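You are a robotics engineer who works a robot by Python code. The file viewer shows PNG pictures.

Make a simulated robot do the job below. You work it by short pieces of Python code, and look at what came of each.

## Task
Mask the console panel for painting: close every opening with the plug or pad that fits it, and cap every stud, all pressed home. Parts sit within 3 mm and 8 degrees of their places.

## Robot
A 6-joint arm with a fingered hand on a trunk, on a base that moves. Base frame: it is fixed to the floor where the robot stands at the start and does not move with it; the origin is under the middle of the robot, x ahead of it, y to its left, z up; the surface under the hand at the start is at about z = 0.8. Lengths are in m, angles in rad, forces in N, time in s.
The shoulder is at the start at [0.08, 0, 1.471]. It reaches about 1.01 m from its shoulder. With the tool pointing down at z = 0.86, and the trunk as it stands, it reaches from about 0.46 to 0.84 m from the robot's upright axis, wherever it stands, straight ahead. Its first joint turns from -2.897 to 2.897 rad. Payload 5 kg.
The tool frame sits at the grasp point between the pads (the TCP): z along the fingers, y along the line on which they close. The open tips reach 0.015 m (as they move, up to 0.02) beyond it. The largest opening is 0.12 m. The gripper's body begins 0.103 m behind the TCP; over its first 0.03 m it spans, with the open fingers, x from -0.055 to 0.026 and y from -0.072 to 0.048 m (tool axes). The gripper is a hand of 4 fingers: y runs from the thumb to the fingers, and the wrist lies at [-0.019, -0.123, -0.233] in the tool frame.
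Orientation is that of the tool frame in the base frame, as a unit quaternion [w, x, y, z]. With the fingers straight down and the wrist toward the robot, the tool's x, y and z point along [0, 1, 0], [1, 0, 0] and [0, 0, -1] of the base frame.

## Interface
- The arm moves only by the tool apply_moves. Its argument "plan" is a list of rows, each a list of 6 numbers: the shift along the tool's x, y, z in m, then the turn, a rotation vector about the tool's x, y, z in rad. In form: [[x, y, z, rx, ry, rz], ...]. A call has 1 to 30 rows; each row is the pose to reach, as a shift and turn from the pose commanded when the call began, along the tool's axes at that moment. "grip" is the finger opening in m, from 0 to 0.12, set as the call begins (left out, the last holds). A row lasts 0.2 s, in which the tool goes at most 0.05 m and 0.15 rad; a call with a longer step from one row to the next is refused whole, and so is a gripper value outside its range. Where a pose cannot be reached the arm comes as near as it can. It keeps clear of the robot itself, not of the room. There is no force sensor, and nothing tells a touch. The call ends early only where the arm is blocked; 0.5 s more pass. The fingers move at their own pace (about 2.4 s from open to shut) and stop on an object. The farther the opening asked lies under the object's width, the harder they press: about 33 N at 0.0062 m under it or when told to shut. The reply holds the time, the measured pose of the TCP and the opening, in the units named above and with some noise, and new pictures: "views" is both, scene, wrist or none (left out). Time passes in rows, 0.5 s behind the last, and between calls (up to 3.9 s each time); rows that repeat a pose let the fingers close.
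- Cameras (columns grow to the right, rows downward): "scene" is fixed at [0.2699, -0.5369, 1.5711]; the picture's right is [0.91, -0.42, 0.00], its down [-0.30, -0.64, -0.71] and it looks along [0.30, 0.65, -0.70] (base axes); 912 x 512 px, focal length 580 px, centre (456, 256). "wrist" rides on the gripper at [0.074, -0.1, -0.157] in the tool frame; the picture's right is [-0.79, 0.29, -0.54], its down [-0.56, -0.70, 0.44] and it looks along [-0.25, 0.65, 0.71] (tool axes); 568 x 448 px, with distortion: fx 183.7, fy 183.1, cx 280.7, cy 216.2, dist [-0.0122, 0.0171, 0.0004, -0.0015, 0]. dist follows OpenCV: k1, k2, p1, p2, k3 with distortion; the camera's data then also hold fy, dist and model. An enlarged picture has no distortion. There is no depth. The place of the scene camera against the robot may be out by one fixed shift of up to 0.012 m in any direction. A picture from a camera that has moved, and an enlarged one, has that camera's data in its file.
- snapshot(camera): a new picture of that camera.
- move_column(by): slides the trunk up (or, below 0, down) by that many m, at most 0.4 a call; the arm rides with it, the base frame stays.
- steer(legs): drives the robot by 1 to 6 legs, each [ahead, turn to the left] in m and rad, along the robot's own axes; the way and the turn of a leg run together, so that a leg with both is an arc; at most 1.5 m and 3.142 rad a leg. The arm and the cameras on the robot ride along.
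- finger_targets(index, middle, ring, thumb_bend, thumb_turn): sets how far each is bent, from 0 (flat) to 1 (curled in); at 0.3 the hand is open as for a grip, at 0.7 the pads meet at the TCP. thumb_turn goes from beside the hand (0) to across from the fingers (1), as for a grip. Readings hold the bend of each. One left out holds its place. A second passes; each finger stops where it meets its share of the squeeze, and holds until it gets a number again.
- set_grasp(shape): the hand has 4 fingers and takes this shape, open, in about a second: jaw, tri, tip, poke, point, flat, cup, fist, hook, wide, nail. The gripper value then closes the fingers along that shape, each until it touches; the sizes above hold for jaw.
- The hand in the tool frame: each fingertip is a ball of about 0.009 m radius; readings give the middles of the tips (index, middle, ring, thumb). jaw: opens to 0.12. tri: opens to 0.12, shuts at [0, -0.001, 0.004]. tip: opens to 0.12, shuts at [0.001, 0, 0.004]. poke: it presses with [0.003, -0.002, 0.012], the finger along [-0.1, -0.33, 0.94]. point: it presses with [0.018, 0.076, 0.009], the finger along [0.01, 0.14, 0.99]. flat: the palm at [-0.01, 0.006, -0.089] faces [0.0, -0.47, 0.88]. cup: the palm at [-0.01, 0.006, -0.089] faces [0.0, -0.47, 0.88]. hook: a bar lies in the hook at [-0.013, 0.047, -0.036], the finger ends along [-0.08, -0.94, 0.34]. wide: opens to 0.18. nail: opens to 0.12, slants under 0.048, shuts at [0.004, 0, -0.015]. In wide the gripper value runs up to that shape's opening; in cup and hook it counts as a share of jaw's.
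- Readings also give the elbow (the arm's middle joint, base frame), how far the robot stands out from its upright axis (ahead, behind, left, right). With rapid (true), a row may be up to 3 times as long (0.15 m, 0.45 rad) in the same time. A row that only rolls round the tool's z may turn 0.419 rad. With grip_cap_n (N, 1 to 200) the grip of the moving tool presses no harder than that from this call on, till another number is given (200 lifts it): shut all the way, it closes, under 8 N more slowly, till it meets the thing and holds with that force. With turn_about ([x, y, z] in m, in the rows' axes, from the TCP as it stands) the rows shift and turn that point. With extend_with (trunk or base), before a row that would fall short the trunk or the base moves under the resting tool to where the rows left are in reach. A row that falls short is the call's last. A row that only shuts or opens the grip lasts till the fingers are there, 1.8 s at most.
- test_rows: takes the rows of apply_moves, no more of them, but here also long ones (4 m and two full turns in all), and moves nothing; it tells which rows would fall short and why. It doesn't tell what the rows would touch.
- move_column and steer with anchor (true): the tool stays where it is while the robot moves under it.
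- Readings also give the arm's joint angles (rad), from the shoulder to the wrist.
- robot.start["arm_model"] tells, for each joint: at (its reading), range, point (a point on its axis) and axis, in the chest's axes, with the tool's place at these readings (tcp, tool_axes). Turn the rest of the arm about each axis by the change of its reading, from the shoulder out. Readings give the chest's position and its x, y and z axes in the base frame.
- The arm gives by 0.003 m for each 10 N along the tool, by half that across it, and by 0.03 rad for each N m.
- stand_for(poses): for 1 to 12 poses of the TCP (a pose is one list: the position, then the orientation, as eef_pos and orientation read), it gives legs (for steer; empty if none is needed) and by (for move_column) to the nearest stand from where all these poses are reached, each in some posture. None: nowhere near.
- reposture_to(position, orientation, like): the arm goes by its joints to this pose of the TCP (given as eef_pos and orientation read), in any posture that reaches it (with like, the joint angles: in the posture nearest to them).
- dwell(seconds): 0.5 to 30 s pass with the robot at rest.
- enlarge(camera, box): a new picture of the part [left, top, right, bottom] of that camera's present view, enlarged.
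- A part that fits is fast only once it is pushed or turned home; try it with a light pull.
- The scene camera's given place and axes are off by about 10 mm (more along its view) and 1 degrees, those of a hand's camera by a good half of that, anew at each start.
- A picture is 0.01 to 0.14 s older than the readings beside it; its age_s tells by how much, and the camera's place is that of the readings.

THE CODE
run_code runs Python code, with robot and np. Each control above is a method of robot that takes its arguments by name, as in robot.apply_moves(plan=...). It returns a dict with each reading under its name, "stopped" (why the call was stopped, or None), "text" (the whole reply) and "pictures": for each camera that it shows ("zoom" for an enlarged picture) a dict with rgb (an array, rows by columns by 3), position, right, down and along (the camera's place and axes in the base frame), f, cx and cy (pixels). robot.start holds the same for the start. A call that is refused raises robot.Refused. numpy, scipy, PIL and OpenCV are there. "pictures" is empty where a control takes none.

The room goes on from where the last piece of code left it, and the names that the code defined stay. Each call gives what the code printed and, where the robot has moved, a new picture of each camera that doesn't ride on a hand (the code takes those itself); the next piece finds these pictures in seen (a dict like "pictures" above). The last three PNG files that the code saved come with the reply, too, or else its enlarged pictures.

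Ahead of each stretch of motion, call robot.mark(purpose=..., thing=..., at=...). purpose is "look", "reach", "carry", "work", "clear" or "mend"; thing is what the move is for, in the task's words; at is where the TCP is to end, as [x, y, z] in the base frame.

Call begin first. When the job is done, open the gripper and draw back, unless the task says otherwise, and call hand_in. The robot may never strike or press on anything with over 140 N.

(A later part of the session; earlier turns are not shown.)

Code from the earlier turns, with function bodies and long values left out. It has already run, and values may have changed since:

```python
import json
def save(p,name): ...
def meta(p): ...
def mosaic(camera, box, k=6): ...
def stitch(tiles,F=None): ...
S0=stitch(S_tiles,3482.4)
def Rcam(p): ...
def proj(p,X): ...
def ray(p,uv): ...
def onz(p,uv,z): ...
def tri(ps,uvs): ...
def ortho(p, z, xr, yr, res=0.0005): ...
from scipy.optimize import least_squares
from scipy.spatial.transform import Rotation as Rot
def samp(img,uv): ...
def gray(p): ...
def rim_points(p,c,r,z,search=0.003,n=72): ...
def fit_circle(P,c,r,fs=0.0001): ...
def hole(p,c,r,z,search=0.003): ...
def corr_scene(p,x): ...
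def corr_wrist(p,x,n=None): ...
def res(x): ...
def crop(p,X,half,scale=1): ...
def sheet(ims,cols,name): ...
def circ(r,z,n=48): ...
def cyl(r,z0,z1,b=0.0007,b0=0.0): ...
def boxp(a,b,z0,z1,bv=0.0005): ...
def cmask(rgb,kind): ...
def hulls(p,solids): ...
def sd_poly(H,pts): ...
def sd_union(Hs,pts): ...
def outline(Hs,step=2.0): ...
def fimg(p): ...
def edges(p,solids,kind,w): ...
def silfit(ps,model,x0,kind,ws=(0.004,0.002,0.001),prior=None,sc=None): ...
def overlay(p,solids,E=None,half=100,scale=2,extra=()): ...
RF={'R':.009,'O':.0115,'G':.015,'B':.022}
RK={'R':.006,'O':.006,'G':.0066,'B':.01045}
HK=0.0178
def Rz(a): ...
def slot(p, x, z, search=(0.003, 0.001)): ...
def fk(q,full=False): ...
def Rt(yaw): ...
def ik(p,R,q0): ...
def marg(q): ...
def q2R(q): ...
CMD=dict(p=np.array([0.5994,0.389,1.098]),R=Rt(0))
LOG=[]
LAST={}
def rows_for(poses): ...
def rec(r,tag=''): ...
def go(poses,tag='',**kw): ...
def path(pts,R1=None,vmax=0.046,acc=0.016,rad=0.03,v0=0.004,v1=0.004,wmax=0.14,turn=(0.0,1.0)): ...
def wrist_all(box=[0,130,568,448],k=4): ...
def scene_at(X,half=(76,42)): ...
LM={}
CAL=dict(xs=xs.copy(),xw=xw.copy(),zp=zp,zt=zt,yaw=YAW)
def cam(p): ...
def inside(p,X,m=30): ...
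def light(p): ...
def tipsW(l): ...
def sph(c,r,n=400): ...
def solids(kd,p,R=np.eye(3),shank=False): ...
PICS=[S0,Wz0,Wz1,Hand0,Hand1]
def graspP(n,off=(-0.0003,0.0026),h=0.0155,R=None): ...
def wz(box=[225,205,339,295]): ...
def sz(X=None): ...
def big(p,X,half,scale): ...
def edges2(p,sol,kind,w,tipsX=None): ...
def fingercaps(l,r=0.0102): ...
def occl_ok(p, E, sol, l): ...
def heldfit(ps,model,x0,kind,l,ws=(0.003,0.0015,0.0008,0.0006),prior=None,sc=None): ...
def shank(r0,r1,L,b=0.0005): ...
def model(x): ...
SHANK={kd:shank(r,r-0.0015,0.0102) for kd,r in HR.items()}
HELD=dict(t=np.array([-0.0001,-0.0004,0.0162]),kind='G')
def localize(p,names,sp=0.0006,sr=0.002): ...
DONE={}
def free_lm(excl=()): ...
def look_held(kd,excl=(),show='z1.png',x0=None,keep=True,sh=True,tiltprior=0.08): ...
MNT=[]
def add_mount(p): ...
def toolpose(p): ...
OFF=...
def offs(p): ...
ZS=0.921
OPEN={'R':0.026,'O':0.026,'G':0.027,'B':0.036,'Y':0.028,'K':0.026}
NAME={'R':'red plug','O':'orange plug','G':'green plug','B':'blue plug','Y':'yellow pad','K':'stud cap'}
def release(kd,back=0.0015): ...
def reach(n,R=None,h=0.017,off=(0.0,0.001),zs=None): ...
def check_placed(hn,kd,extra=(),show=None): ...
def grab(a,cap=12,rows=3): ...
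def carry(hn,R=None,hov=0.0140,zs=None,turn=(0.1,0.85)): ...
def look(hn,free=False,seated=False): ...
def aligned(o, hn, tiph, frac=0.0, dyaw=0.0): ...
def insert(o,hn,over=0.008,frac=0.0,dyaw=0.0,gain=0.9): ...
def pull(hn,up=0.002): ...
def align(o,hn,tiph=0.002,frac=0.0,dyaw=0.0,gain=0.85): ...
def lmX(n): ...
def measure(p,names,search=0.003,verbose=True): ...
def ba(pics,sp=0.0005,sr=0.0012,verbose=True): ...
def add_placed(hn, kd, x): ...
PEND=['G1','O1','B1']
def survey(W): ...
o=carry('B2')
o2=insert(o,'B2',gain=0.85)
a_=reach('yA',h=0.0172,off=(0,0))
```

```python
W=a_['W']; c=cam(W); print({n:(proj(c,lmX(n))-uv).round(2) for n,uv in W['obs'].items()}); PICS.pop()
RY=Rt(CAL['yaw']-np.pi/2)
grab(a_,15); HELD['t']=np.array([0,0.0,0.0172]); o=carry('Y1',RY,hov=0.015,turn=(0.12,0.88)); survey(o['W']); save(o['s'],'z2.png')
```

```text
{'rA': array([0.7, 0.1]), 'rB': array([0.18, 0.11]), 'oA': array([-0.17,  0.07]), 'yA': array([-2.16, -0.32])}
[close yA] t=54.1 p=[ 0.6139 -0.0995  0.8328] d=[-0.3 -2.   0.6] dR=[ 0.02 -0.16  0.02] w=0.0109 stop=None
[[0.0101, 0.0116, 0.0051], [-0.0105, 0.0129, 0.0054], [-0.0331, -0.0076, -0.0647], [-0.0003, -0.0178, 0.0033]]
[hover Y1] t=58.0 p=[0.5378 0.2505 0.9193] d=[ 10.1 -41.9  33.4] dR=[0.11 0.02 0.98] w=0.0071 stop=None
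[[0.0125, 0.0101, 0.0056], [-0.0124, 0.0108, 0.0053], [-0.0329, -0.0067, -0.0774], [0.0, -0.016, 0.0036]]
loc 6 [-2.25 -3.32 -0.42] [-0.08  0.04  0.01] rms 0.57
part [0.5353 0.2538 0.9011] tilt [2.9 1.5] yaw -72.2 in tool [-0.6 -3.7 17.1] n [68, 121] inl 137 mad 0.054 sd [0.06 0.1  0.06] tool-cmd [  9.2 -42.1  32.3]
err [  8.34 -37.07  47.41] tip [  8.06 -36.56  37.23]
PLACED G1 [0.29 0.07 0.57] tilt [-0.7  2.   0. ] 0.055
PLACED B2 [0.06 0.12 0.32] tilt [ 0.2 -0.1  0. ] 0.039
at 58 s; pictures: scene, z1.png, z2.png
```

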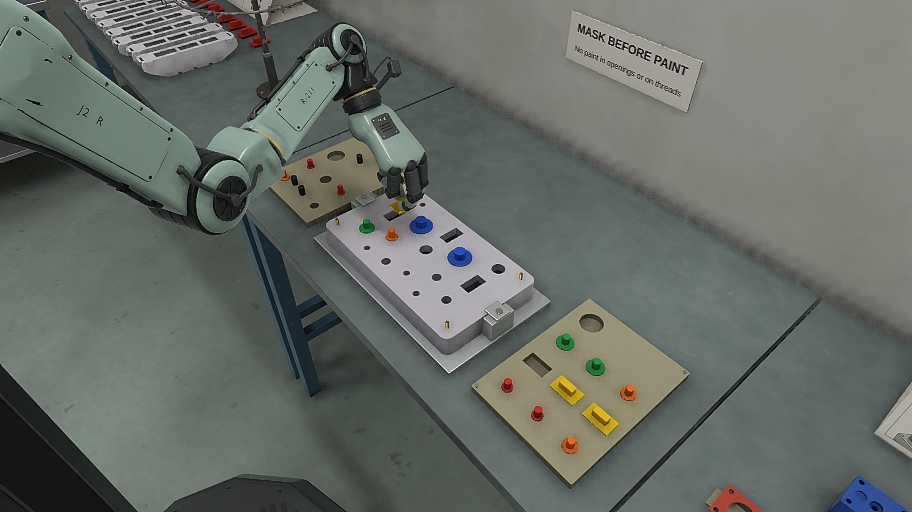

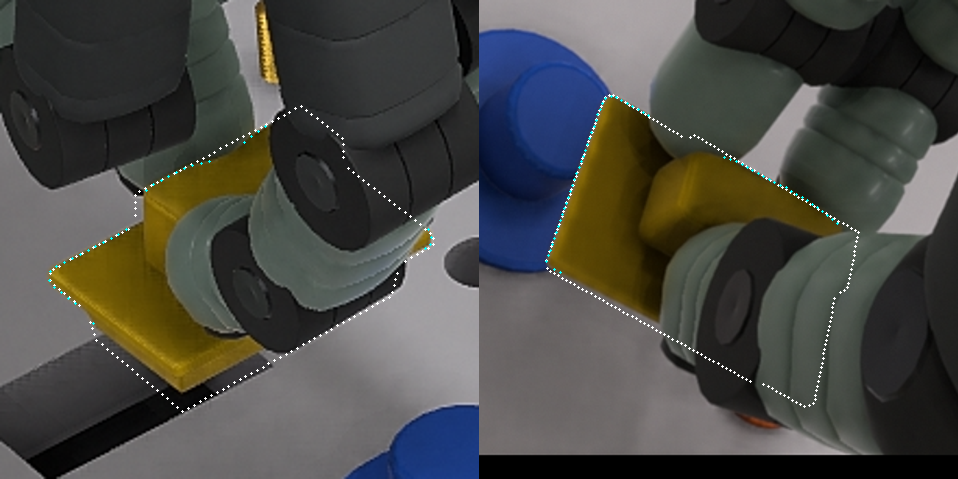

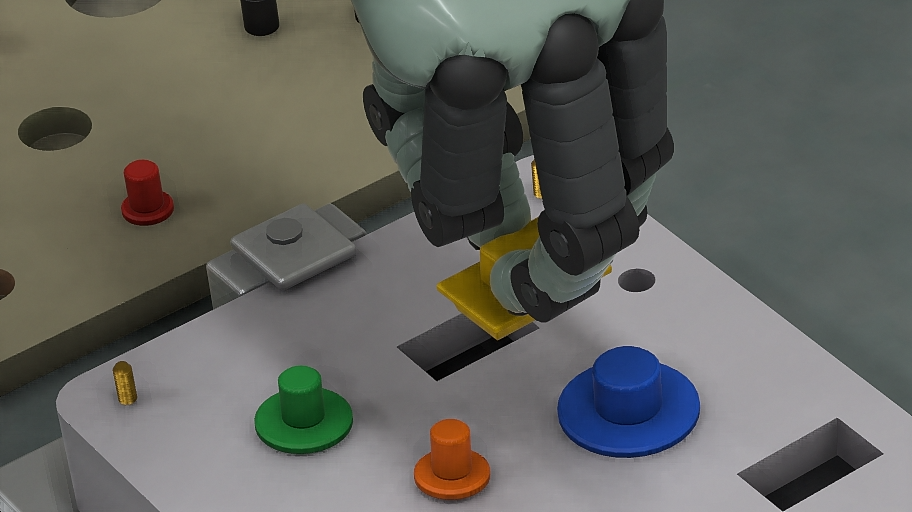

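```python
print(LAST['text']); print({k_:v for k_,v in LAST.items() if k_ not in('text','pictures')})
tgtp,tgtR=CMD['p'].copy(),CMD['R'].copy()
CMD['p']=LOG[-2]['cmd_p'].copy(); CMD['R']=LOG[-2]['cmd_R'].copy()
ps=path([np.r_[CMD['p'][:2],ZS],np.r_[tgtp[:2],ZS],tgtp],RY,rad=0.035,v0=0.002,v1=0.002,acc=0.012,turn=(0.12,0.88))
q=LOG[-2]['q']
for j,(p,R) in enumerate(ps):
    q,e=ik(p,R,q); print(j+1,p,np.degrees(np.arctan2(R[1,1],R[0,1])).round(1),q.round(2),round(marg(q),2))
```

```text
clock: 58.0
eef_pos: [0.5378, 0.2505, 0.9193]
orientation: [-0.001, 0.99, 0.142, 0.0]
gripper_width: 0.0071
shape: tri
bend: [0.69, 0.69, 1.0, 0.66, 1.0]
fingertips: [[0.0125, 0.0101, 0.0056], [-0.0124, 0.0108, 0.0053], [-0.0329, -0.0067, -0.0774], [0.0, -0.016, 0.0036]]
joint angles: [-0.73, 0.424, 0.0, 1.367, -0.641, -2.009, 1.801]
elbow: [0.2317, 0.1354, 1.1172]
out of reach, approached as far as the arm can: row 15 (row 15: joint 5 at its end (1 is at the shoulder); short by 0.005 m and 0.017 rad)
joints allow a turn about the tool's z of: [0.0, -3.665]
trunk travel left (down, up): [-0.75, 0.09]
robot x, y, heading: [0.0005, 0.003, -0.0]
stands out: [0.593, 0.296, 0.429, 0.338]
chest position: [0.0008, 0.0005, 1.4712]
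chest axes: [[1.0, 0.0, -0.0001], [0.0, 1.0, -0.0006], [0.0001, 0.0006, 1.0]]
{'stopped': None, 'clock': 58.0, 'eef_pos': [0.5378, 0.2505, 0.9193], 'orientation': [-0.001, 0.99, 0.142, 0.0], 'gripper_width': 0.0071, 'shape': 'tri', 'bend': [0.69, 0.69, 1.0, 0.66, 1.0], 'fingertips': [[0.0125, 0.0101, 0.0056], [-0.0124, 0.0108, 0.0053], [-0.0329, -0.0067, -0.0774], [0.0, -0.016, 0.0036]], 'joint angles': [-0.73, 0.424, 0.0, 1.367, -0.641, -2.009, 1.801], 'elbow': [0.2317, 0.1354, 1.1172], 'out of reach, approached as far as the arm can': 'row 15 (row 15: joint 5 at its end (1 is at the shoulder); short by 0.005 m and 0.017 rad)', "joints allow a turn about the tool's z of": [0.0, -3.665], 'trunk travel left (down, up)': [-0.75, 0.09], 'robot x, y, heading': [0.0005, 0.003, -0.0], 'stands out': [0.593, 0.296, 0.429, 0.338], 'chest position': [0.0008, 0.0005, 1.4712], 'chest axes': [[1.0, 0.0, -0.0001], [0.0, 1.0, -0.0006], [0.0001, 0.0006, 1.0]]}
1 [ 0.6142 -0.0975  0.8398] 15.3 [ 0.34  0.16  0.    1.51  0.39 -1.15 -0.67] 0.86
2 [ 0.6142 -0.0975  0.8589] 15.3 [ 0.34  0.16  0.    1.57  0.38 -1.2  -0.65] 0.8
3 [ 0.6142 -0.0974  0.8893] 15.3 [ 0.34  0.17  0.    1.65  0.37 -1.28 -0.62] 0.72
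4 [ 0.6093 -0.0752  0.9197] 9.4 [ 0.27  0.14  0.    1.78  0.27 -1.33 -0.42] 0.68
5 [ 0.6013 -0.0391  0.921 ] 1.6 [ 0.15  0.08  0.    1.85  0.11 -1.3  -0.18] 0.71
6 [ 0.5945 -0.0086  0.921 ] -6.2 [ 0.04  0.05  0.    1.89 -0.04 -1.3   0.07] 0.68
7 [0.5883 0.0192 0.921 ] -14.0 [-0.08  0.04  0.    1.9  -0.2  -1.33  0.31] 0.66
8 [0.5825 0.0455 0.921 ] -21.8 [-0.19  0.05  0.    1.9  -0.34 -1.39  0.54] 0.62
9 [0.5768 0.0712 0.921 ] -29.7 [-0.29  0.07  0.    1.87 -0.45 -1.47  0.75] 0.54
10 [0.5711 0.097  0.921 ] -37.5 [-0.39  0.1   0.    1.83 -0.55 -1.57  0.94] 0.44
11 [0.5652 0.1233 0.921 ] -45.3 [-0.47  0.15  0.    1.77 -0.61 -1.67  1.12] 0.34
12 [0.5591 0.1511 0.921 ] -53.1 [-0.55  0.21  0.    1.69 -0.66 -1.77  1.29] 0.23
13 [0.5523 0.1816 0.921 ] -60.9 [-0.61  0.28  0.    1.6  -0.68 -1.87  1.47] 0.13
14 [0.5443 0.2178 0.921 ] -68.7 [-0.68  0.36  0.    1.48 -0.67 -1.96  1.66] 0.04
15 [0.5353 0.2581 0.921 ] -74.7 [-0.74  0.43  0.    1.35 -0.64 -2.01  1.83] 0.0
16 [0.5293 0.2851 0.9109] -74.7 [-0.79  0.48  0.    1.25 -0.61 -2.01  1.9 ] 0.0
17 [0.5278 0.292  0.8935] -74.7 [-0.8   0.49  0.    1.19 -0.6  -1.97  1.95] 0.04
18 [0.5277 0.2924 0.8859] -74.7 [-0.8   0.49  0.    1.16 -0.59 -1.95  1.96] 0.06
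at 58 s; pictures: none, as the robot has not moved
```

```python
import re
def get_cmd(guess_p,guess_R,n=14):
    rng=np.random.default_rng(0); rows=[];T=[]
    for i in range(n):
        d=rng.uniform(-0.06,0.06,3); d[2]=rng.uniform(0.02,0.08); rv=np.array([0,0,rng.uniform(-0.5,-0.1)])
        row=[float(v) for v in np.r_[d,rv]]
        r=robot.test_rows(plan=[row]); t=r['text']
        m=re.search(r'base frame\): (\[\[.*?\]\])',t)
        if m and 'every row is in reach' in t: rows.append(row); T.append(np.array(json.loads(m.group(1))))
    tips0=np.array(LAST['fingertips'])
    def f(x):
        R=Rot.from_rotvec(x[3:6]).as_matrix()@guess_R; tp=tips0+x[6:].reshape(4,3); o=[]
        for row,t in zip(rows,T):
            o.append(((tp@Rot.from_rotvec(row[3:]).as_matrix().T+row[:3])@R.T+guess_p+x[:3]-t).ravel()/0.0003)
        return np.r_[np.concatenate(o),x[6:]/0.0006]
    s=least_squares(f,np.zeros(18),x_scale=0.001); print(len(rows),'dp',(s.x[:3]*1000).round(2),'dR',np.degrees(s.x[3:6]).round(2),'rms',np.sqrt((s.fun**2).mean()).round(2))
    return guess_p+s.x[:3],Rot.from_rotvec(s.x[3:6]).as_matrix()@guess_R
print(robot.test_rows(plan=[[0,0,0.02,0,0,0]])['text'])
pc,Rc=get_cmd(ps[14][0],ps[14][1],30); print(pc, LOG[-1]['p'])
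```

```text
every row is in reach
fingertips at the last pose, as now bent (base frame): [[0.552, 0.246, 0.895], [0.529, 0.238, 0.895], [0.504, 0.248, 0.978], [0.533, 0.267, 0.897]]
30 dp [ 2.05 -6.31 -0.78] dR [ 0.13 -0.04  0.91] rms 0.93
[0.5374 0.2518 0.9202] [0.5378 0.2505 0.9193]
at 58 s; pictures: scene
```

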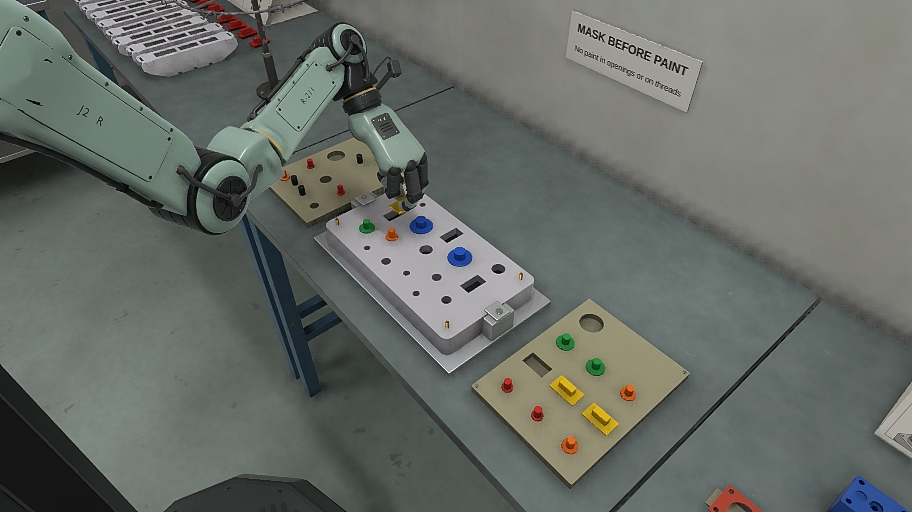

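```python
CMD['p']=pc.copy(); CMD['R']=Rc.copy(); LOG[-1]['cmd_p']=pc.copy(); OFF.pop()
print(np.round(np.array([m[0] for m in MNT])*1000,1))
W=o['W']; print(W['position'], robot.snapshot(camera='wrist')['pictures']['wrist']['position'], list(W['obs']))
Wf=wrist_all([0,60,568,448]); Wf['cam']='w'; Wf['nz']=W['nz']; measure(Wf,free_lm(),0.003); save(Wf,'w1.png')
```

```text
[[  73.9  -99.1 -156.4]
 [  74.2  -99.  -156.5]
 [  73.4 -100.4 -156.7]
 [  72.7  -98.7 -155.9]
 [  73.6  -98.  -155.7]
 [  74.5  -99.7 -156.4]
 [  74.   -98.  -155.7]
 [  74.   -99.  -157.3]
 [  73.9  -97.2 -156.2]
 [  73.4  -99.4 -155.6]
 [  75.3  -99.3 -157.1]
 [  73.9  -98.2 -157.2]
 [  73.1  -99.9 -156.3]
 [  74.5  -99.4 -156.5]
 [  72.2  -98.9 -155.4]
 [  73.4 -100.1 -155.9]
 [  73.2  -99.5 -157.1]
 [  73.2  -98.8 -156.9]
 [  74.1  -99.5 -156.4]
 [  74.8  -98.1 -158.4]
 [  74.3  -98.3 -156.5]
 [  73.4  -97.5 -156.6]
 [  73.2  -99.1 -158. ]
 [  75.9 -101.4 -156. ]]
[0.5822 0.3688 1.0755] [0.5822 0.3688 1.0755] ['oA', 'G3', 'Y2', 'Y3', 'S1', 'S2']
gA [0.04 0.19]; gB [0.1  0.25]; yB [ 0.78 -4.85]; G3 [0.18 0.1 ]; R4 [0.19 0.08]; Y1 [0.17 0.05]; Y2 [0.16 0.25]; Y3 [0.19 0.06]; S1 [-0.08 -0.04]; S2 [0.07 0.03]; S4 [ 0.11 -0.41]; pG1 [ 0.03 -0.01]; pB2 [0.09 0.03];
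at 58 s; pictures: none, as the robot has not moved
```

```python
Wf['obs'].pop('yB',None); PICS=[p for p in PICS if not(p['cam']=='w' and p['log']==Wf['log'])]; PICS.append(light(Wf)); ba(PICS,sp=0.0008); Wf['nz']=PICS[-1]['nz']
w=o['w']; w['nz']=Wf['nz']; s_=o['s']; cs=[cam(s_),cam(w)]; tp,tR=toolpose(Wf)
def model(x):
    R=Rot.from_rotvec([x[3],x[4],0]).as_matrix()@Rz(x[5]); return solids('Y',x[:3],R)
x,i=heldfit(cs,model,np.r_[o['x'][:5],o['yaw']],'Y',-1,sc=[.001]*3+[.05]*3); print(x[:3],np.degrees(x[3:]),i['n'],i['inl'],i['mad'],i['sd'],tR.T@(x[:3]-tp))
sheet([crop(cs[0],x[:3]+[0,0,0.004],110,3.5),overlay(cs[0],model(x),i['E'][0],110,3.5),overlay(cs[1],model(x),i['E'][1],154,2.5)],3,'z1.png')
c=cam(S0); s2=sz(lmX('yA')); h=slot(cam(s2),[*lmX('yA')[:2],CAL['yaw']+np.pi/2,.021,.012],CAL['zt']); print(h['x']); save(s2,'z2.png')
```

```text
xs [ 0.0126  0.0104 -0.0094  0.0105  0.      0.0018] xw [-0.0061 -0.0063 -0.0028  0.0103 -0.0066  0.0055] zp,zt [0.8533 0.8155] yaw 15.4 rms 0.46 max shift 1.44
[0.5361 0.2541 0.9005] [  3.9256   1.5673 -72.5495] [122, 156] 152 0.13561685355020375 [0.0001 0.0001 0.0001 0.0062 0.0069 0.0027] [-0.0005 -0.0028  0.0178]
[ 0.6146 -0.0986  1.8399  0.021   0.012 ]
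at 58 s; pictures: z2.png
```

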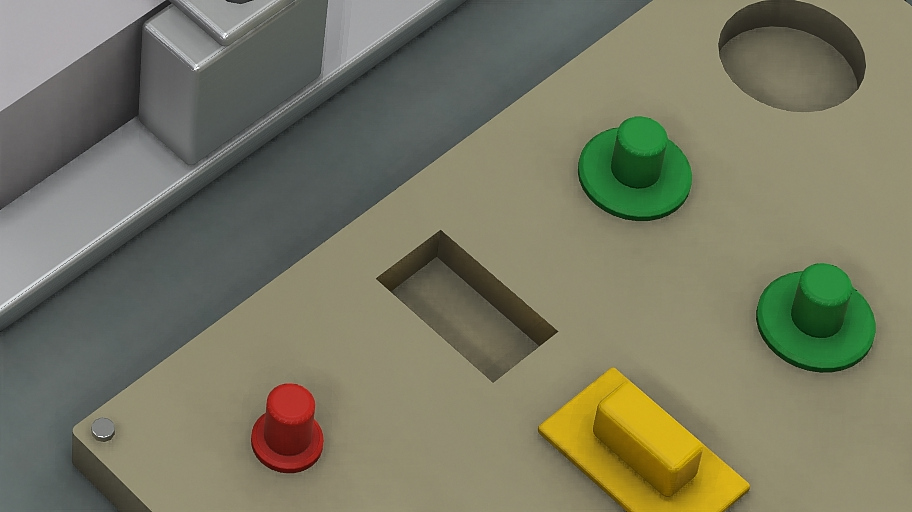

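View /workdir/runs/start0/z1.png

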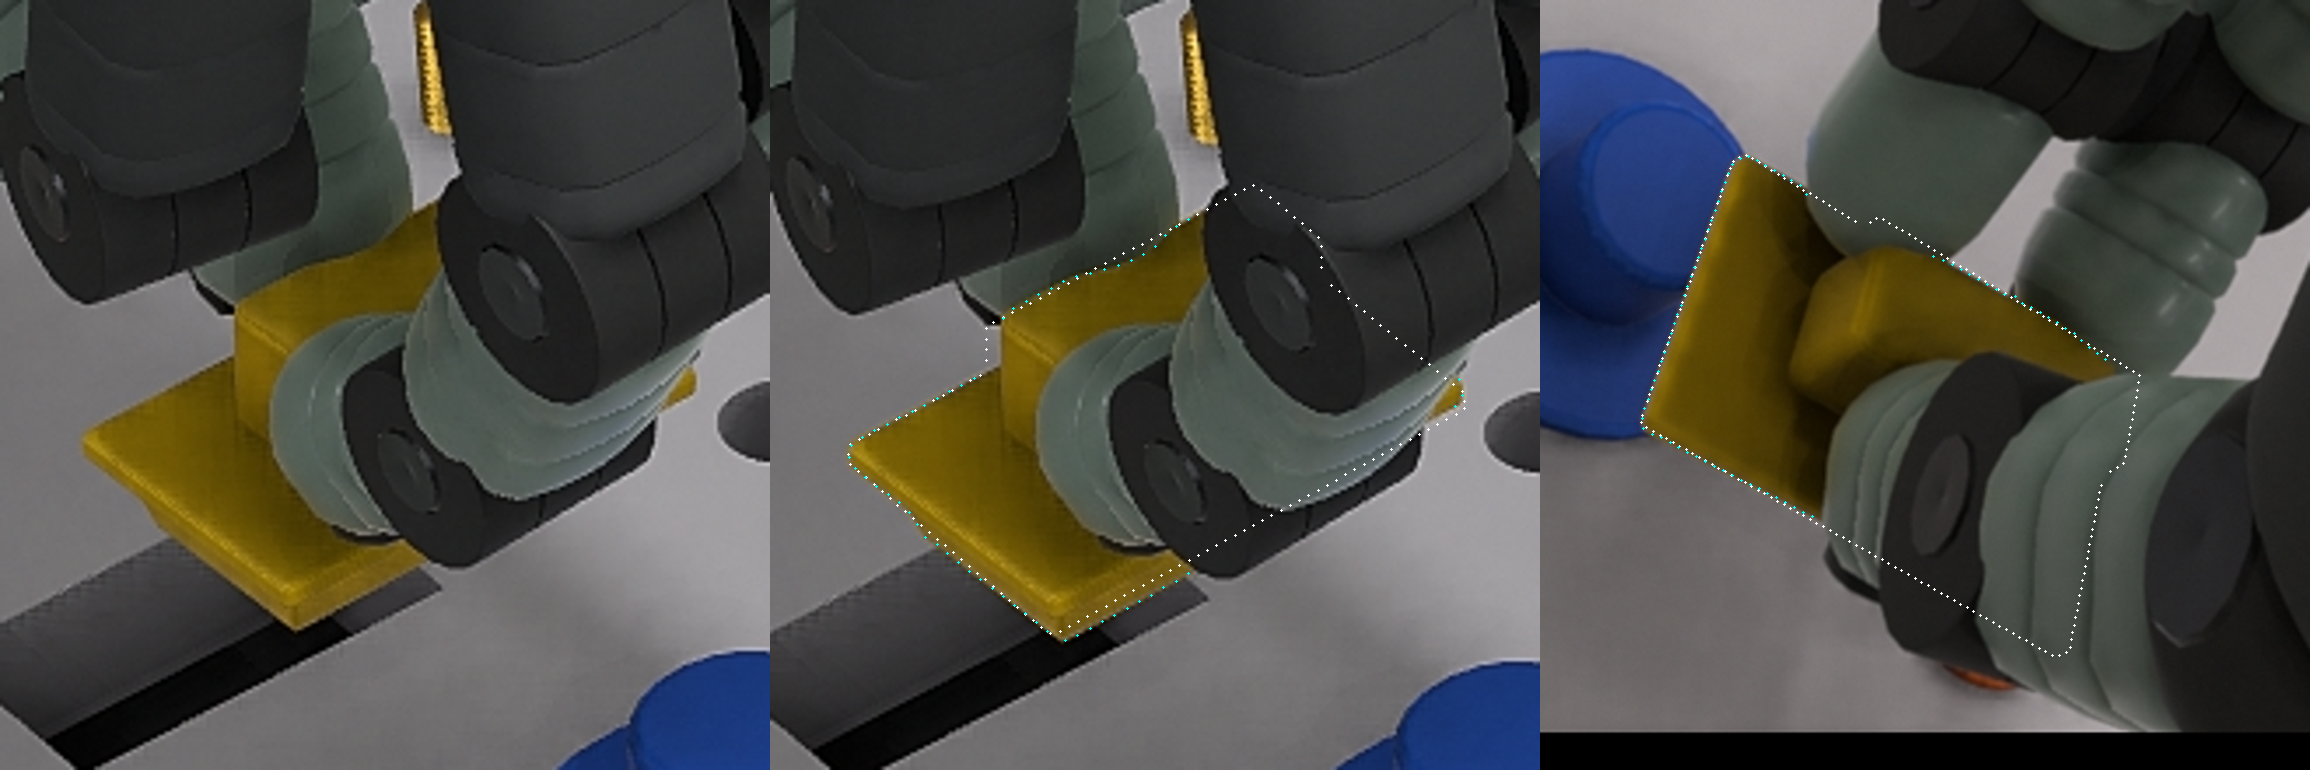

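```python
def yshank(a,b,L): return np.array([[sx*a_,sy*b_,z] for sx in(-1,1) for sy in(-1,1) for a_,b_,z in[(.011,.02,0),(a,b,-L)]])
def model(x):
    R=Rot.from_rotvec([x[3],x[4],0]).as_matrix()@Rz(x[5])
    return [P@R.T+x[:3] for P in [boxp(.0141,.0227,0,0.002),boxp(.005,x[6],0,HK,0.0012),yshank(x[7],x[7]+0.009,x[8])]]
x,i=heldfit(cs,model,np.r_[o['x'][:5],o['yaw'],0.0137,0.0095,0.0075],'Y',-1,sc=[.001]*3+[.05]*3+[.001]*3); print(x[:3],np.degrees(x[3:6]),x[6:],i['n'],i['inl'],i['mad'],i['sd'],tR.T@(x[:3]-tp))
sheet([overlay(cs[0],model(x),i['E'][0],110,3),overlay(cs[1],model(x),i['E'][1],165,2)],2,'z1.png')
```

```text
[0.5361 0.2539 0.9007] [  2.5624   2.2419 -72.1467] [0.0136 0.0096 0.007 ] [124, 154] 217 0.04361219144344648 [0.     0.0001 0.0001 0.0054 0.0056 0.0026 0.0001 0.0002 0.0003] [-0.0006 -0.0026  0.0176]
at 58 s; pictures: z1.png
```

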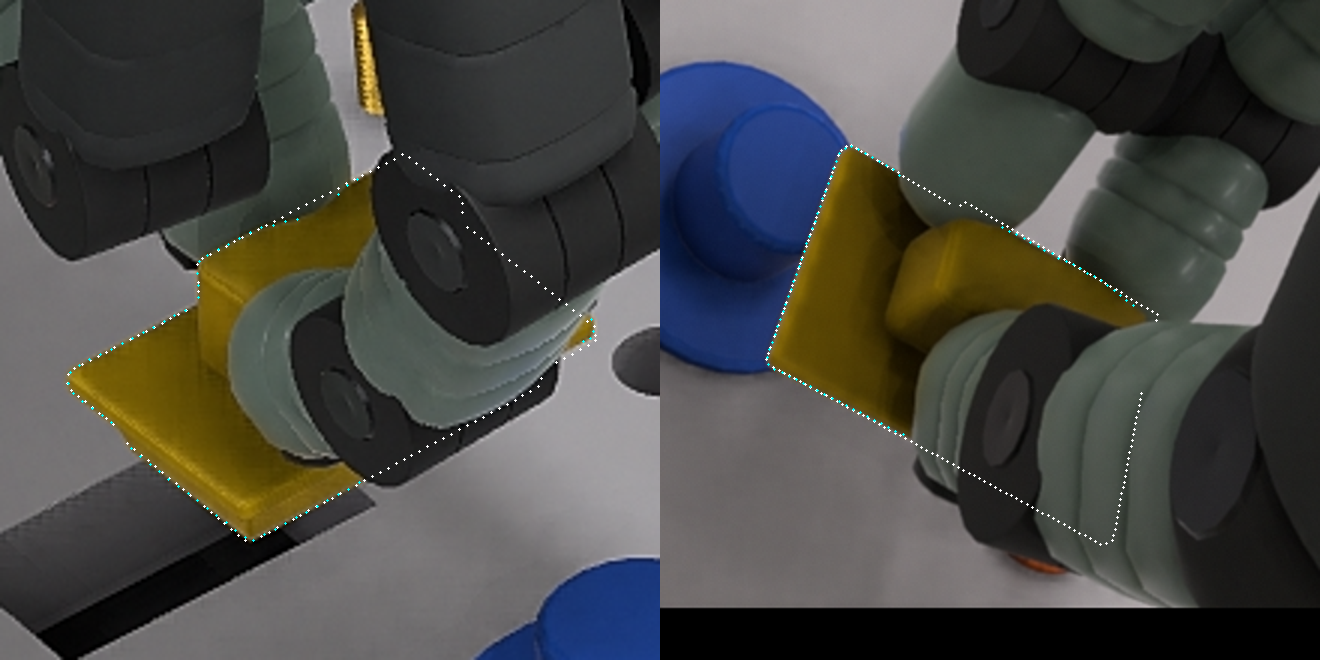

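```python
SHANK['Y']=yshank(.0096,.0186,.007); SL={'R':.0102,'O':.0102,'G':.0102,'B':.0102,'Y':.007,'K':0.0}
def solids(kd,p,R=np.eye(3),shank=False):
    if kd in RF: L=[cyl(RF[kd],0,0.002,0.0005),cyl(RK[kd],0,HK,0.001)]
    elif kd=='Y': L=[boxp(.0141,.0227,0,0.002),boxp(.005,.0136,0,HK,0.0012)]
    elif kd=='K': L=[cyl(.0064,0,.0191,0.0005)]
    elif kd=='S': L=[cyl(.0029,0,.014,0.0016)]
    if shank and kd in SHANK: L.append(SHANK[kd])
    return [P@R.T+p for P in L]
def go(poses,tag='',**kw):
    t=robot.test_rows(plan=rows_for(poses))['text']
    if 'every row is in reach' not in t: raise RuntimeError('not moved: '+t)
    r=robot.apply_moves(plan=rows_for(poses),**kw)
    CMD['p']=np.array(poses[-1][0],float); CMD['R']=poses[-1][1].copy(); rec(r,tag)
    if r['stopped'] or 'out of reach' in r['text']: print(r['text']); raise RuntimeError('stopped')
    return r
def look(hn,free=False,seated=False):
    kd=HELD['kind']; H=lmX(hn)
    o=look_held(kd,[hn],x0=np.r_[H+[0,0,0.0005],0,0,0] if seated else None,sh=not seated,keep=free); add_mount(o['W'])
    if free: OFF.append((CMD['p'].copy(),o['tp']-CMD['p'])); HELD['off']=o['tp']-CMD['p']
    x=o['x']; Rp=Rot.from_rotvec([x[3],x[4],0]).as_matrix()
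    o['err']=x[:3]-H; o['tip']=x[:3]+Rp@[0,0,-SL[kd]]-H
    o['dyaw']=((CAL['yaw']+np.pi/2-o['yaw']+np.pi/2)%np.pi-np.pi/2) if kd=='Y' else 0.0
    print('err',(o['err']*1000).round(2),'tip',(o['tip']*1000).round(2),'dyaw',np.degrees(o['dyaw']).round(1)); return o
def insert(o,hn,over=0.008,frac=0.0,dyaw=0.0,gain=0.87):
    kd=HELD['kind']; L=SL[kd]
    h=o['tip'][2]; p1,R1=aligned(o,hn,h,frac,dyaw); p1=CMD['p']+(p1-CMD['p'])*[gain,gain,1]
    mouth=0.0 if kd!='K' else 0.014
    tot=h+L; HELD['seat']=p1-[0,0,tot]
    robot.mark(purpose='work',thing=NAME[kd],at=(o['tp']+(p1-CMD['p'])-[0,0,tot]).tolist())
    gap=h-mouth
    ds=[max(gap-0.002,0.0)*0.6,max(gap-0.001,0),gap+0.002]
    n=int(np.ceil((tot+over-ds[-1])/0.0045)); ds+=list(np.linspace(ds[-1],tot+over,n+1)[1:])
    go([(p1-[0,0,d],R1) for d in ds],'press '+hn); print(LAST['fingertips'])
    return look(hn,seated=True)
def localize(p,names,sp=0.0009,sr=0.002):
    p['nz']=np.zeros(6); measure(p,names,0.0035,False)
    def solve():
        X=np.array([lmX(n) for n in p['obs']]); uv=np.array(list(p['obs'].values()))
        def f(nz):
            c=corr_wrist(p,CAL['xw'],nz); dep=(X-c['position'])@c['along']
            return np.r_[((proj(c,X)-uv)*(dep/c['f'])[:,None]/(0.00008+0.00015*dep[:,None])).ravel(),nz[:3]/sp,nz[3:]/sr]
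        s=least_squares(f,np.zeros(6),x_scale=0.001,loss='soft_l1'); p['nz']=s.x; return s
    if len(p['obs'])<2: print('few landmarks',list(p['obs'])); return
    s=solve()
    while len(p['obs'])>3:
        e=np.linalg.norm(s.fun[:-6].reshape(-1,2),axis=1)
        if e.max()<3.5: break
        p['obs'].pop(list(p['obs'])[e.argmax()]); s=solve()
    print('loc',len(p['obs']),(p['nz'][:3]*1000).round(2),np.degrees(p['nz'][3:]).round(2),'rms',np.sqrt((s.fun[:-6]**2).mean()).round(2))
o['x']=np.r_[x[:5],0]; o['tp']=tp; o['tip']=x[:3]+Rot.from_rotvec([x[3],x[4],0]).as_matrix()@[0,0,-0.007]-lmX('Y1'); HELD['t']=tR.T@(x[:3]-tp)
p1,R1=aligned(o,'Y1',0.0035,0.9,CAL['yaw']-np.pi/2-x[5])
ps=path([np.r_[p1[:2],0.903],p1],R1,rad=0.02,v0=0.003,v1=0.002,acc=0.008,vmax=0.02,turn=(0.1,0.9))
q=LOG[-1]['q']
for p,R in ps: q,e=ik(p,R,q); print(p,q.round(2),round(marg(q),3))
robot.mark(purpose='carry',thing='yellow pad',at=p1.tolist())
go(ps,'hover Y1'); o=look('Y1',True)
```

```text
[0.536  0.2577 0.9176] [-0.74  0.43  0.    1.35 -0.64 -2.01  1.82] 0.0
[0.5331 0.2701 0.9119] [-0.77  0.45  0.    1.29 -0.64 -2.    1.87] 0.004
[0.5297 0.2846 0.901 ] [-0.8   0.48  0.    1.2  -0.64 -1.98  1.95] 0.023
[0.5286 0.2893 0.889 ] [-0.81  0.5   0.    1.14 -0.63 -1.96  2.  ] 0.049
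[0.5285 0.2897 0.8834] [-0.81  0.5   0.    1.12 -0.63 -1.94  2.01] 0.063
[hover Y1] t=59.6 p=[0.5295 0.2902 0.8825] d=[ 1.   0.5 -0.9] dR=[0.12 0.26 0.1 ] w=0.0071 stop=None
loc 7 [-0.55 -0.18  0.03] [ 0.04  0.01 -0.06] rms 0.27
part [0.5283 0.2925 0.8651] tilt [-0.1  0.6] yaw -74.3 in tool [-0.7 -2.6 17.7] n [101, 153] inl 212 mad 0.065 sd [0.05 0.07 0.06] tool-cmd [ 0.5  1.1 -0.6]
err [ 0.37  1.31 11.74] tip [0.29 1.29 4.74] dyaw -0.3
at 60 s; pictures: scene, z1.png
```

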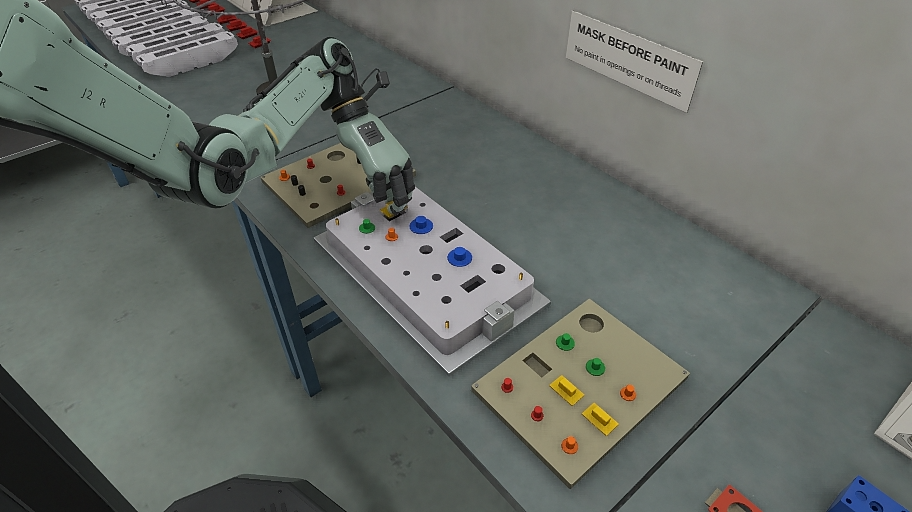

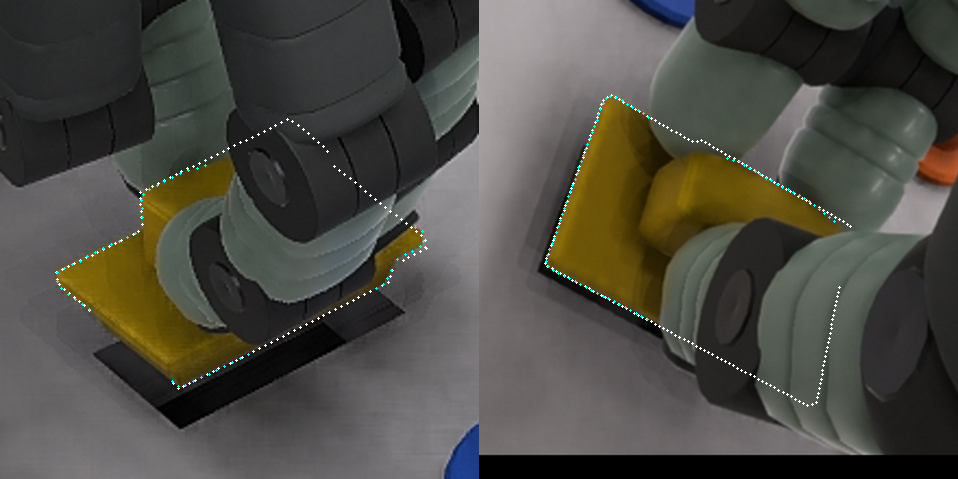

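```python
o2=insert(o,'Y1',dyaw=o['dyaw'])
if o2['err'][2]<0.0012: o3=pull('Y1')
```

```text
[press Y1] t=61.1 p=[0.5296 0.289  0.8711] d=[1.4 0.4 7.4] dR=[ 0.   -0.57 -0.19] w=0.0077 stop=None
[[0.0111, 0.0106, 0.0045], [-0.0122, 0.0106, 0.0042], [-0.0324, -0.0052, -0.078], [-0.001, -0.015, 0.0037]]
loc 7 [-2.38 -0.11  0.3 ] [-0.    0.08  0.  ] rms 0.34
part [0.5277 0.2913 0.8541] tilt [-0.3 -0.1] yaw -74.7 in tool [-1.3 -2.5 16. ] n [109, 152] inl 160 mad 0.071 sd [0.04 0.05 0.04] tool-cmd [0.6 1.2 6.5]
err [-0.15  0.07  0.78] tip [-0.14  0.04 -6.22] dyaw 0.1
[pull Y1] t=61.9 p=[0.5301 0.2893 0.8715] d=[ 1.9  0.7 -2.2] dR=[-0.17 -0.13  0.03] w=0.0074 stop=None
[[0.0111, 0.0106, 0.0045], [-0.012, 0.0116, 0.0047], [-0.0324, -0.0052, -0.078], [-0.001, -0.015, 0.0037]]
loc 5 [-0.4   0.16  1.02] [-0.03 -0.04 -0.02] rms 0.45
part [0.5278 0.2913 0.8542] tilt [-0.1 -0.3] yaw -74.7 in tool [-1.  -2.5 17.3] n [113, 152] inl 161 mad 0.087 sd [0.05 0.06 0.04] tool-cmd [ 0.5  1.2 -2.1]
err [-0.09  0.09  0.84] tip [-0.05  0.07 -6.16] dyaw 0.1
at 62 s; pictures: scene, z1.png
```

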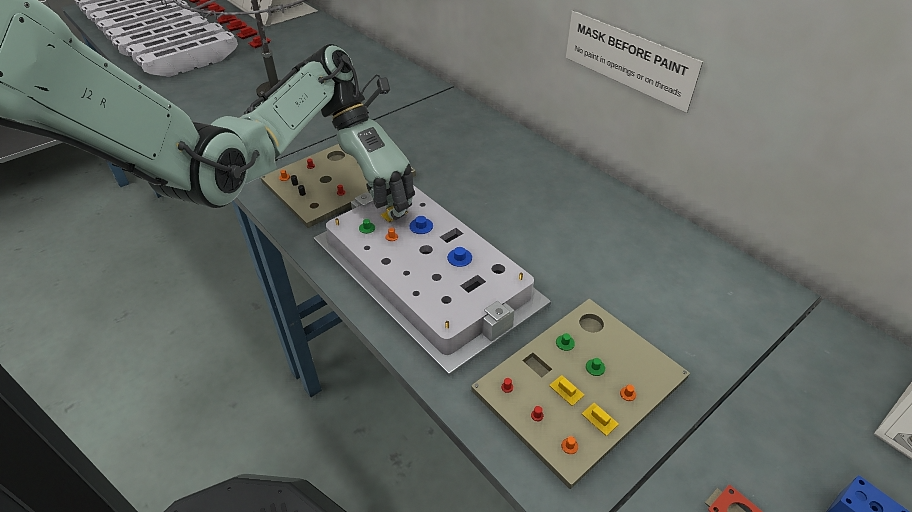

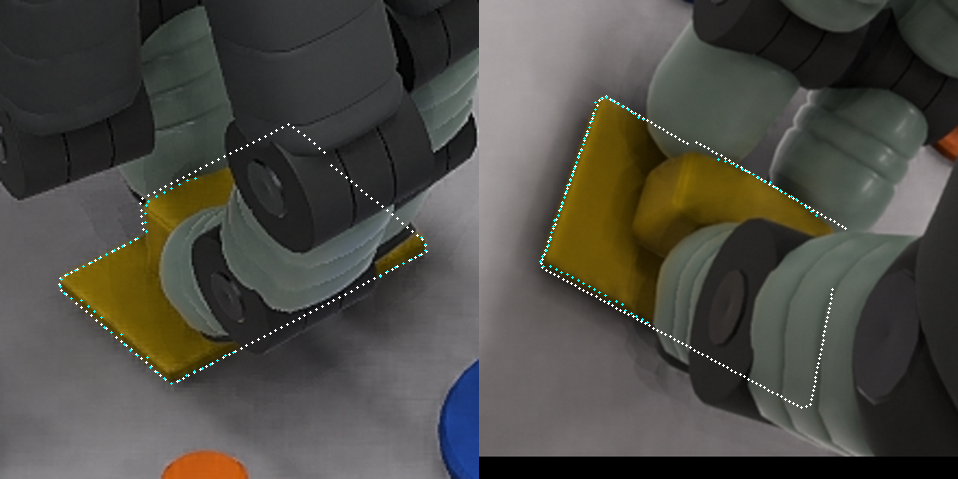

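```python
DONE['Y1']='yA'; PEND.append('Y1'); RT=Rt(CAL['yaw']); RY=Rt(CAL['yaw']-np.pi/2)
OFFY=[OFF.pop()]
def reach(n,R=None,h=0.017,off=(0.0,0.001),zs=None,turn=(0.0,0.8)):
    R=RT if R is None else R; kd=LM[n]['kind']; g=graspP(n,off,h,R); gc=g-offs(g); zs=ZS if zs is None else zs
    robot.mark(purpose='reach',thing=NAME[kd],at=g.tolist())
    ps=path([np.r_[CMD['p'][:2],zs],np.r_[gc[:2],zs],gc],R,rad=0.04,v0=0.01,v1=0.002,acc=0.014,turn=turn)
    go(ps,'reach '+n,grip=OPEN[kd])
    W=wrist_all([60,150,500,448]); W['cam']='w'; add_mount(W); localize(W,free_lm([n] if kd=='Y' else [])); tp,tR=toolpose(W)
    if len(W['obs'])>=4: PICS.append(light(W))
    OFF.append((CMD['p'].copy(),tp-CMD['p'])); print('tool-cmd',((tp-CMD['p'])*1000).round(1),'part in tool',(tR.T@(lmX(n)-tp)*1000).round(1),'tips',LAST['fingertips'])
    return dict(W=W,corr=g-tp,n=n)
def offs(p):
    P=np.array([a for a,b in OFF]); D=np.array([b for a,b in OFF])
    K=lambda A,B: np.exp(-((A[:,None]-B[None])**2).sum(-1)/(2*0.2**2))+0.5
    return (K(np.asarray(p)[None],P)@np.linalg.solve(K(P,P)+0.15*np.eye(len(P)),D))[0]
release('Y')
# the commanded pose was re-based after the short row: earlier offsets are shifted by about this much
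sh=np.array([0.0008,0.0015,-0.0003]); OFF=[(a,b+sh) for a,b in OFF]
a_=reach('yB',h=0.0168,off=(0,-0.001),zs=0.915); save(wz(),'z1.png')
```

```text
[clear] t=64.8 p=[0.529  0.2893 0.8945] d=[ 0.8  0.7 -1.2] dR=[-0.17 -0.13  0.03] w=0.0225 stop=None
[reach yB] t=68.7 p=[ 0.6307 -0.1573  0.8324] d=[-0.1 -0.1  0.5] dR=[-0.16 -0.02 -0.13] w=0.0274 stop=None
loc 4 [-0.98 -0.39 -0.35] [-0.05  0.08 -0.14] rms 0.24
tool-cmd [ 0.5 -0.6  1.5] part in tool [ 0.9 -0.4 18. ] tips [[0.0104, 0.0224, 0.0057], [-0.0107, 0.0226, 0.004], [-0.0325, -0.0073, -0.0653], [-0.0006, -0.024, 0.0034]]
at 69 s; pictures: scene, z1.png
```

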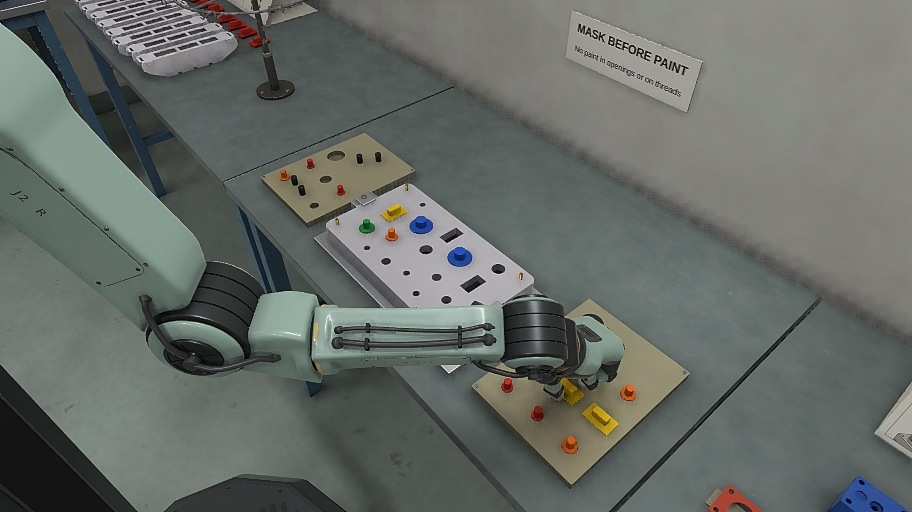

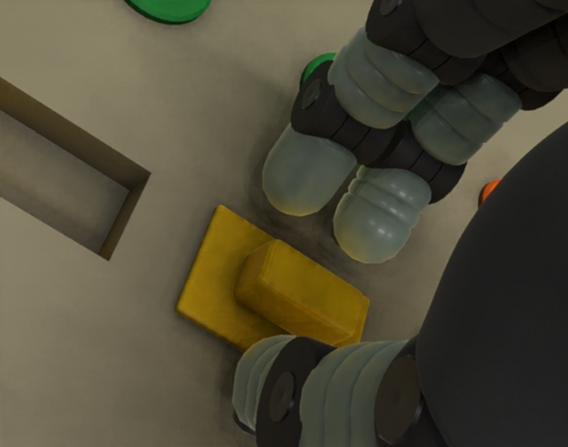

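```python
grab(a_,12); HELD['t']=np.array([-0.0003,-0.0024,0.0174]); o=carry('Y2',RY,hov=0.012,zs=0.917,turn=(0.15,0.9)); OFFY.append(OFF.pop()); survey(o['W'])
```

```text
[close yB] t=69.8 p=[ 0.6322 -0.1573  0.8325] d=[ 1.  -1.2  1.7] dR=[-0.14 -0.18 -0.13] w=0.0103 stop=None
[[0.0122, 0.0105, 0.0054], [-0.01, 0.0155, 0.0037], [-0.0325, -0.0073, -0.0653], [-0.0004, -0.0182, 0.0041]]
[hover Y2] t=73.8 p=[0.6023 0.1903 0.8828] d=[-0.2  0.9 -0.1] dR=[ 0.02 -0.11  0.11] w=0.0091 stop=None
[[0.0114, 0.0111, 0.0047], [-0.0119, 0.0107, 0.0044], [-0.0337, -0.0043, -0.0783], [-0.0004, -0.0147, 0.0036]]
loc 8 [-0.28 -1.05 -0.35] [-0.04  0.13  0.01] rms 0.42
part [0.6018 0.1933 0.8655] tilt [2.3 0.5] yaw -74.5 in tool [ 0.1 -1.8 16.2] n [85, 159] inl 209 mad 0.051 sd [0.05 0.08 0.06] tool-cmd [-0.4  2.2 -1.2]
err [ 0.61  2.15 12.15] tip [0.54 2.43 5.15] dyaw -0.0
at 74 s; pictures: scene, z1.png
```

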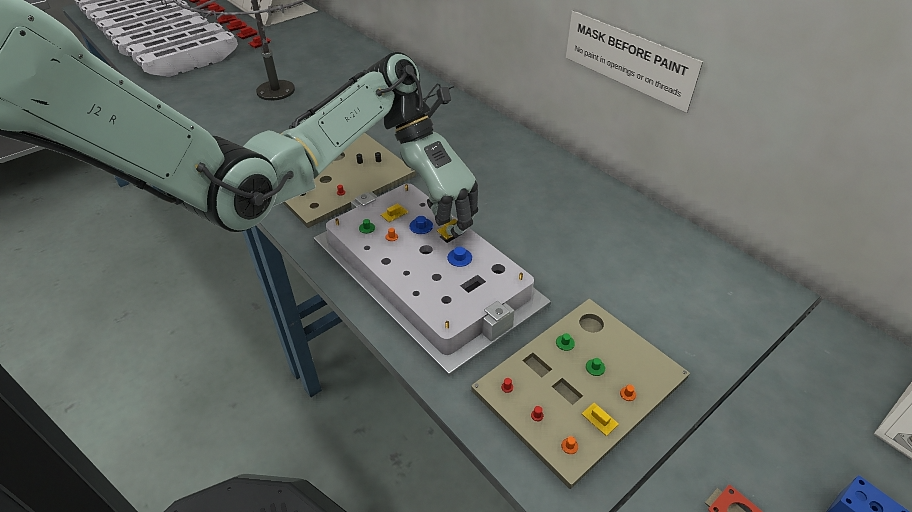

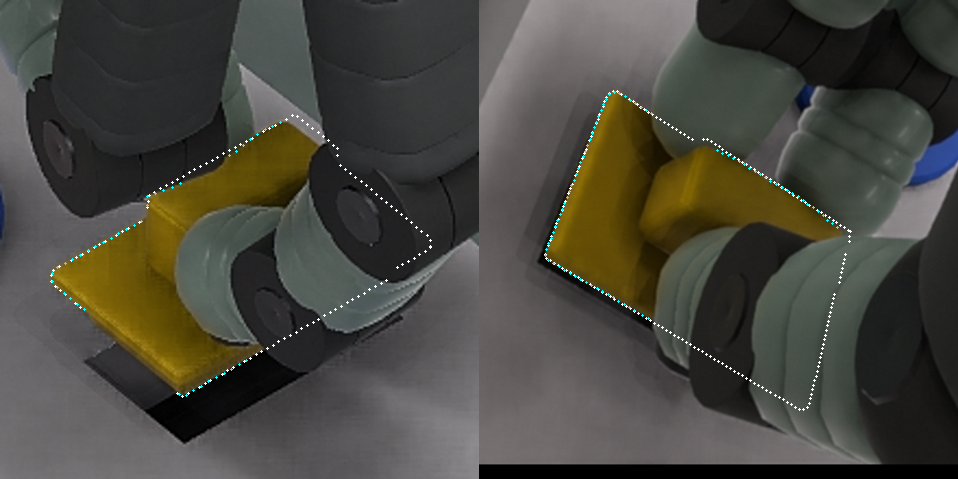

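```python
o=align(o,'Y2',0.002,0.8,o['dyaw']); OFF.pop()
if np.hypot(*o['tip'][:2])<0.0016:
    o2=insert(o,'Y2',dyaw=o['dyaw'])
    if o2['err'][2]<0.0012: o3=pull('Y2')
```

```text
[align Y2] t=74.4 p=[0.601  0.1876 0.8779] d=[-0.9 -0.3 -1.9] dR=[0.12 0.19 0.04] w=0.0091 stop=None
loc 8 [-1.69 -0.09  0.13] [-0.07  0.06 -0.01] rms 0.37
part [0.6014 0.1906 0.8625] tilt [0.3 0.4] yaw -74.4 in tool [ 0.2 -1.8 16.3] n [127, 160] inl 232 mad 0.055 sd [0.04 0.07 0.04] tool-cmd [-0.2  1.4 -1. ]
err [ 0.24 -0.54  9.17] tip [ 0.19 -0.51  2.17] dyaw -0.2
[press Y2] t=75.9 p=[0.6022 0.1893 0.8695] d=[0.5 0.9 6.8] dR=[ 0.07 -0.29 -0.25] w=0.0091 stop=None
[[0.0114, 0.0111, 0.0047], [-0.0119, 0.0107, 0.0044], [-0.0337, -0.0043, -0.0783], [-0.0004, -0.0147, 0.0036]]
loc 7 [-1.35 -0.18  0.13] [0.02 0.09 0.02] rms 0.34
part [0.6009 0.1911 0.8537] tilt [-0.6  1.1] yaw -75.0 in tool [-0.1 -2.  15.6] n [121, 158] inl 170 mad 0.099 sd [0.05 0.07 0.05] tool-cmd [-0.4  1.3  6.7]
err [-0.21 -0.05  0.35] tip [-0.35 -0.13 -6.65] dyaw 0.4
[pull Y2] t=76.6 p=[0.602  0.1894 0.8697] d=[ 0.3  1.  -3. ] dR=[ 0.26 -0.03 -0.25] w=0.0079 stop=None
[[0.0114, 0.0111, 0.0047], [-0.0107, 0.011, 0.004], [-0.0337, -0.0043, -0.0783], [-0.0004, -0.0147, 0.0036]]
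loc 9 [-2.13 -0.74  0.5 ] [-0.03 -0.02 -0.04] rms 0.58
part [0.6009 0.1911 0.8537] tilt [-0.5  1.3] yaw -74.9 in tool [ 0.4 -1.9 16.6] n [124, 157] inl 168 mad 0.093 sd [0.06 0.07 0.05] tool-cmd [-0.7  1.3 -2.4]
err [-0.24 -0.08  0.36] tip [-0.4  -0.14 -6.64] dyaw 0.3
at 77 s; pictures: scene, z1.png
```

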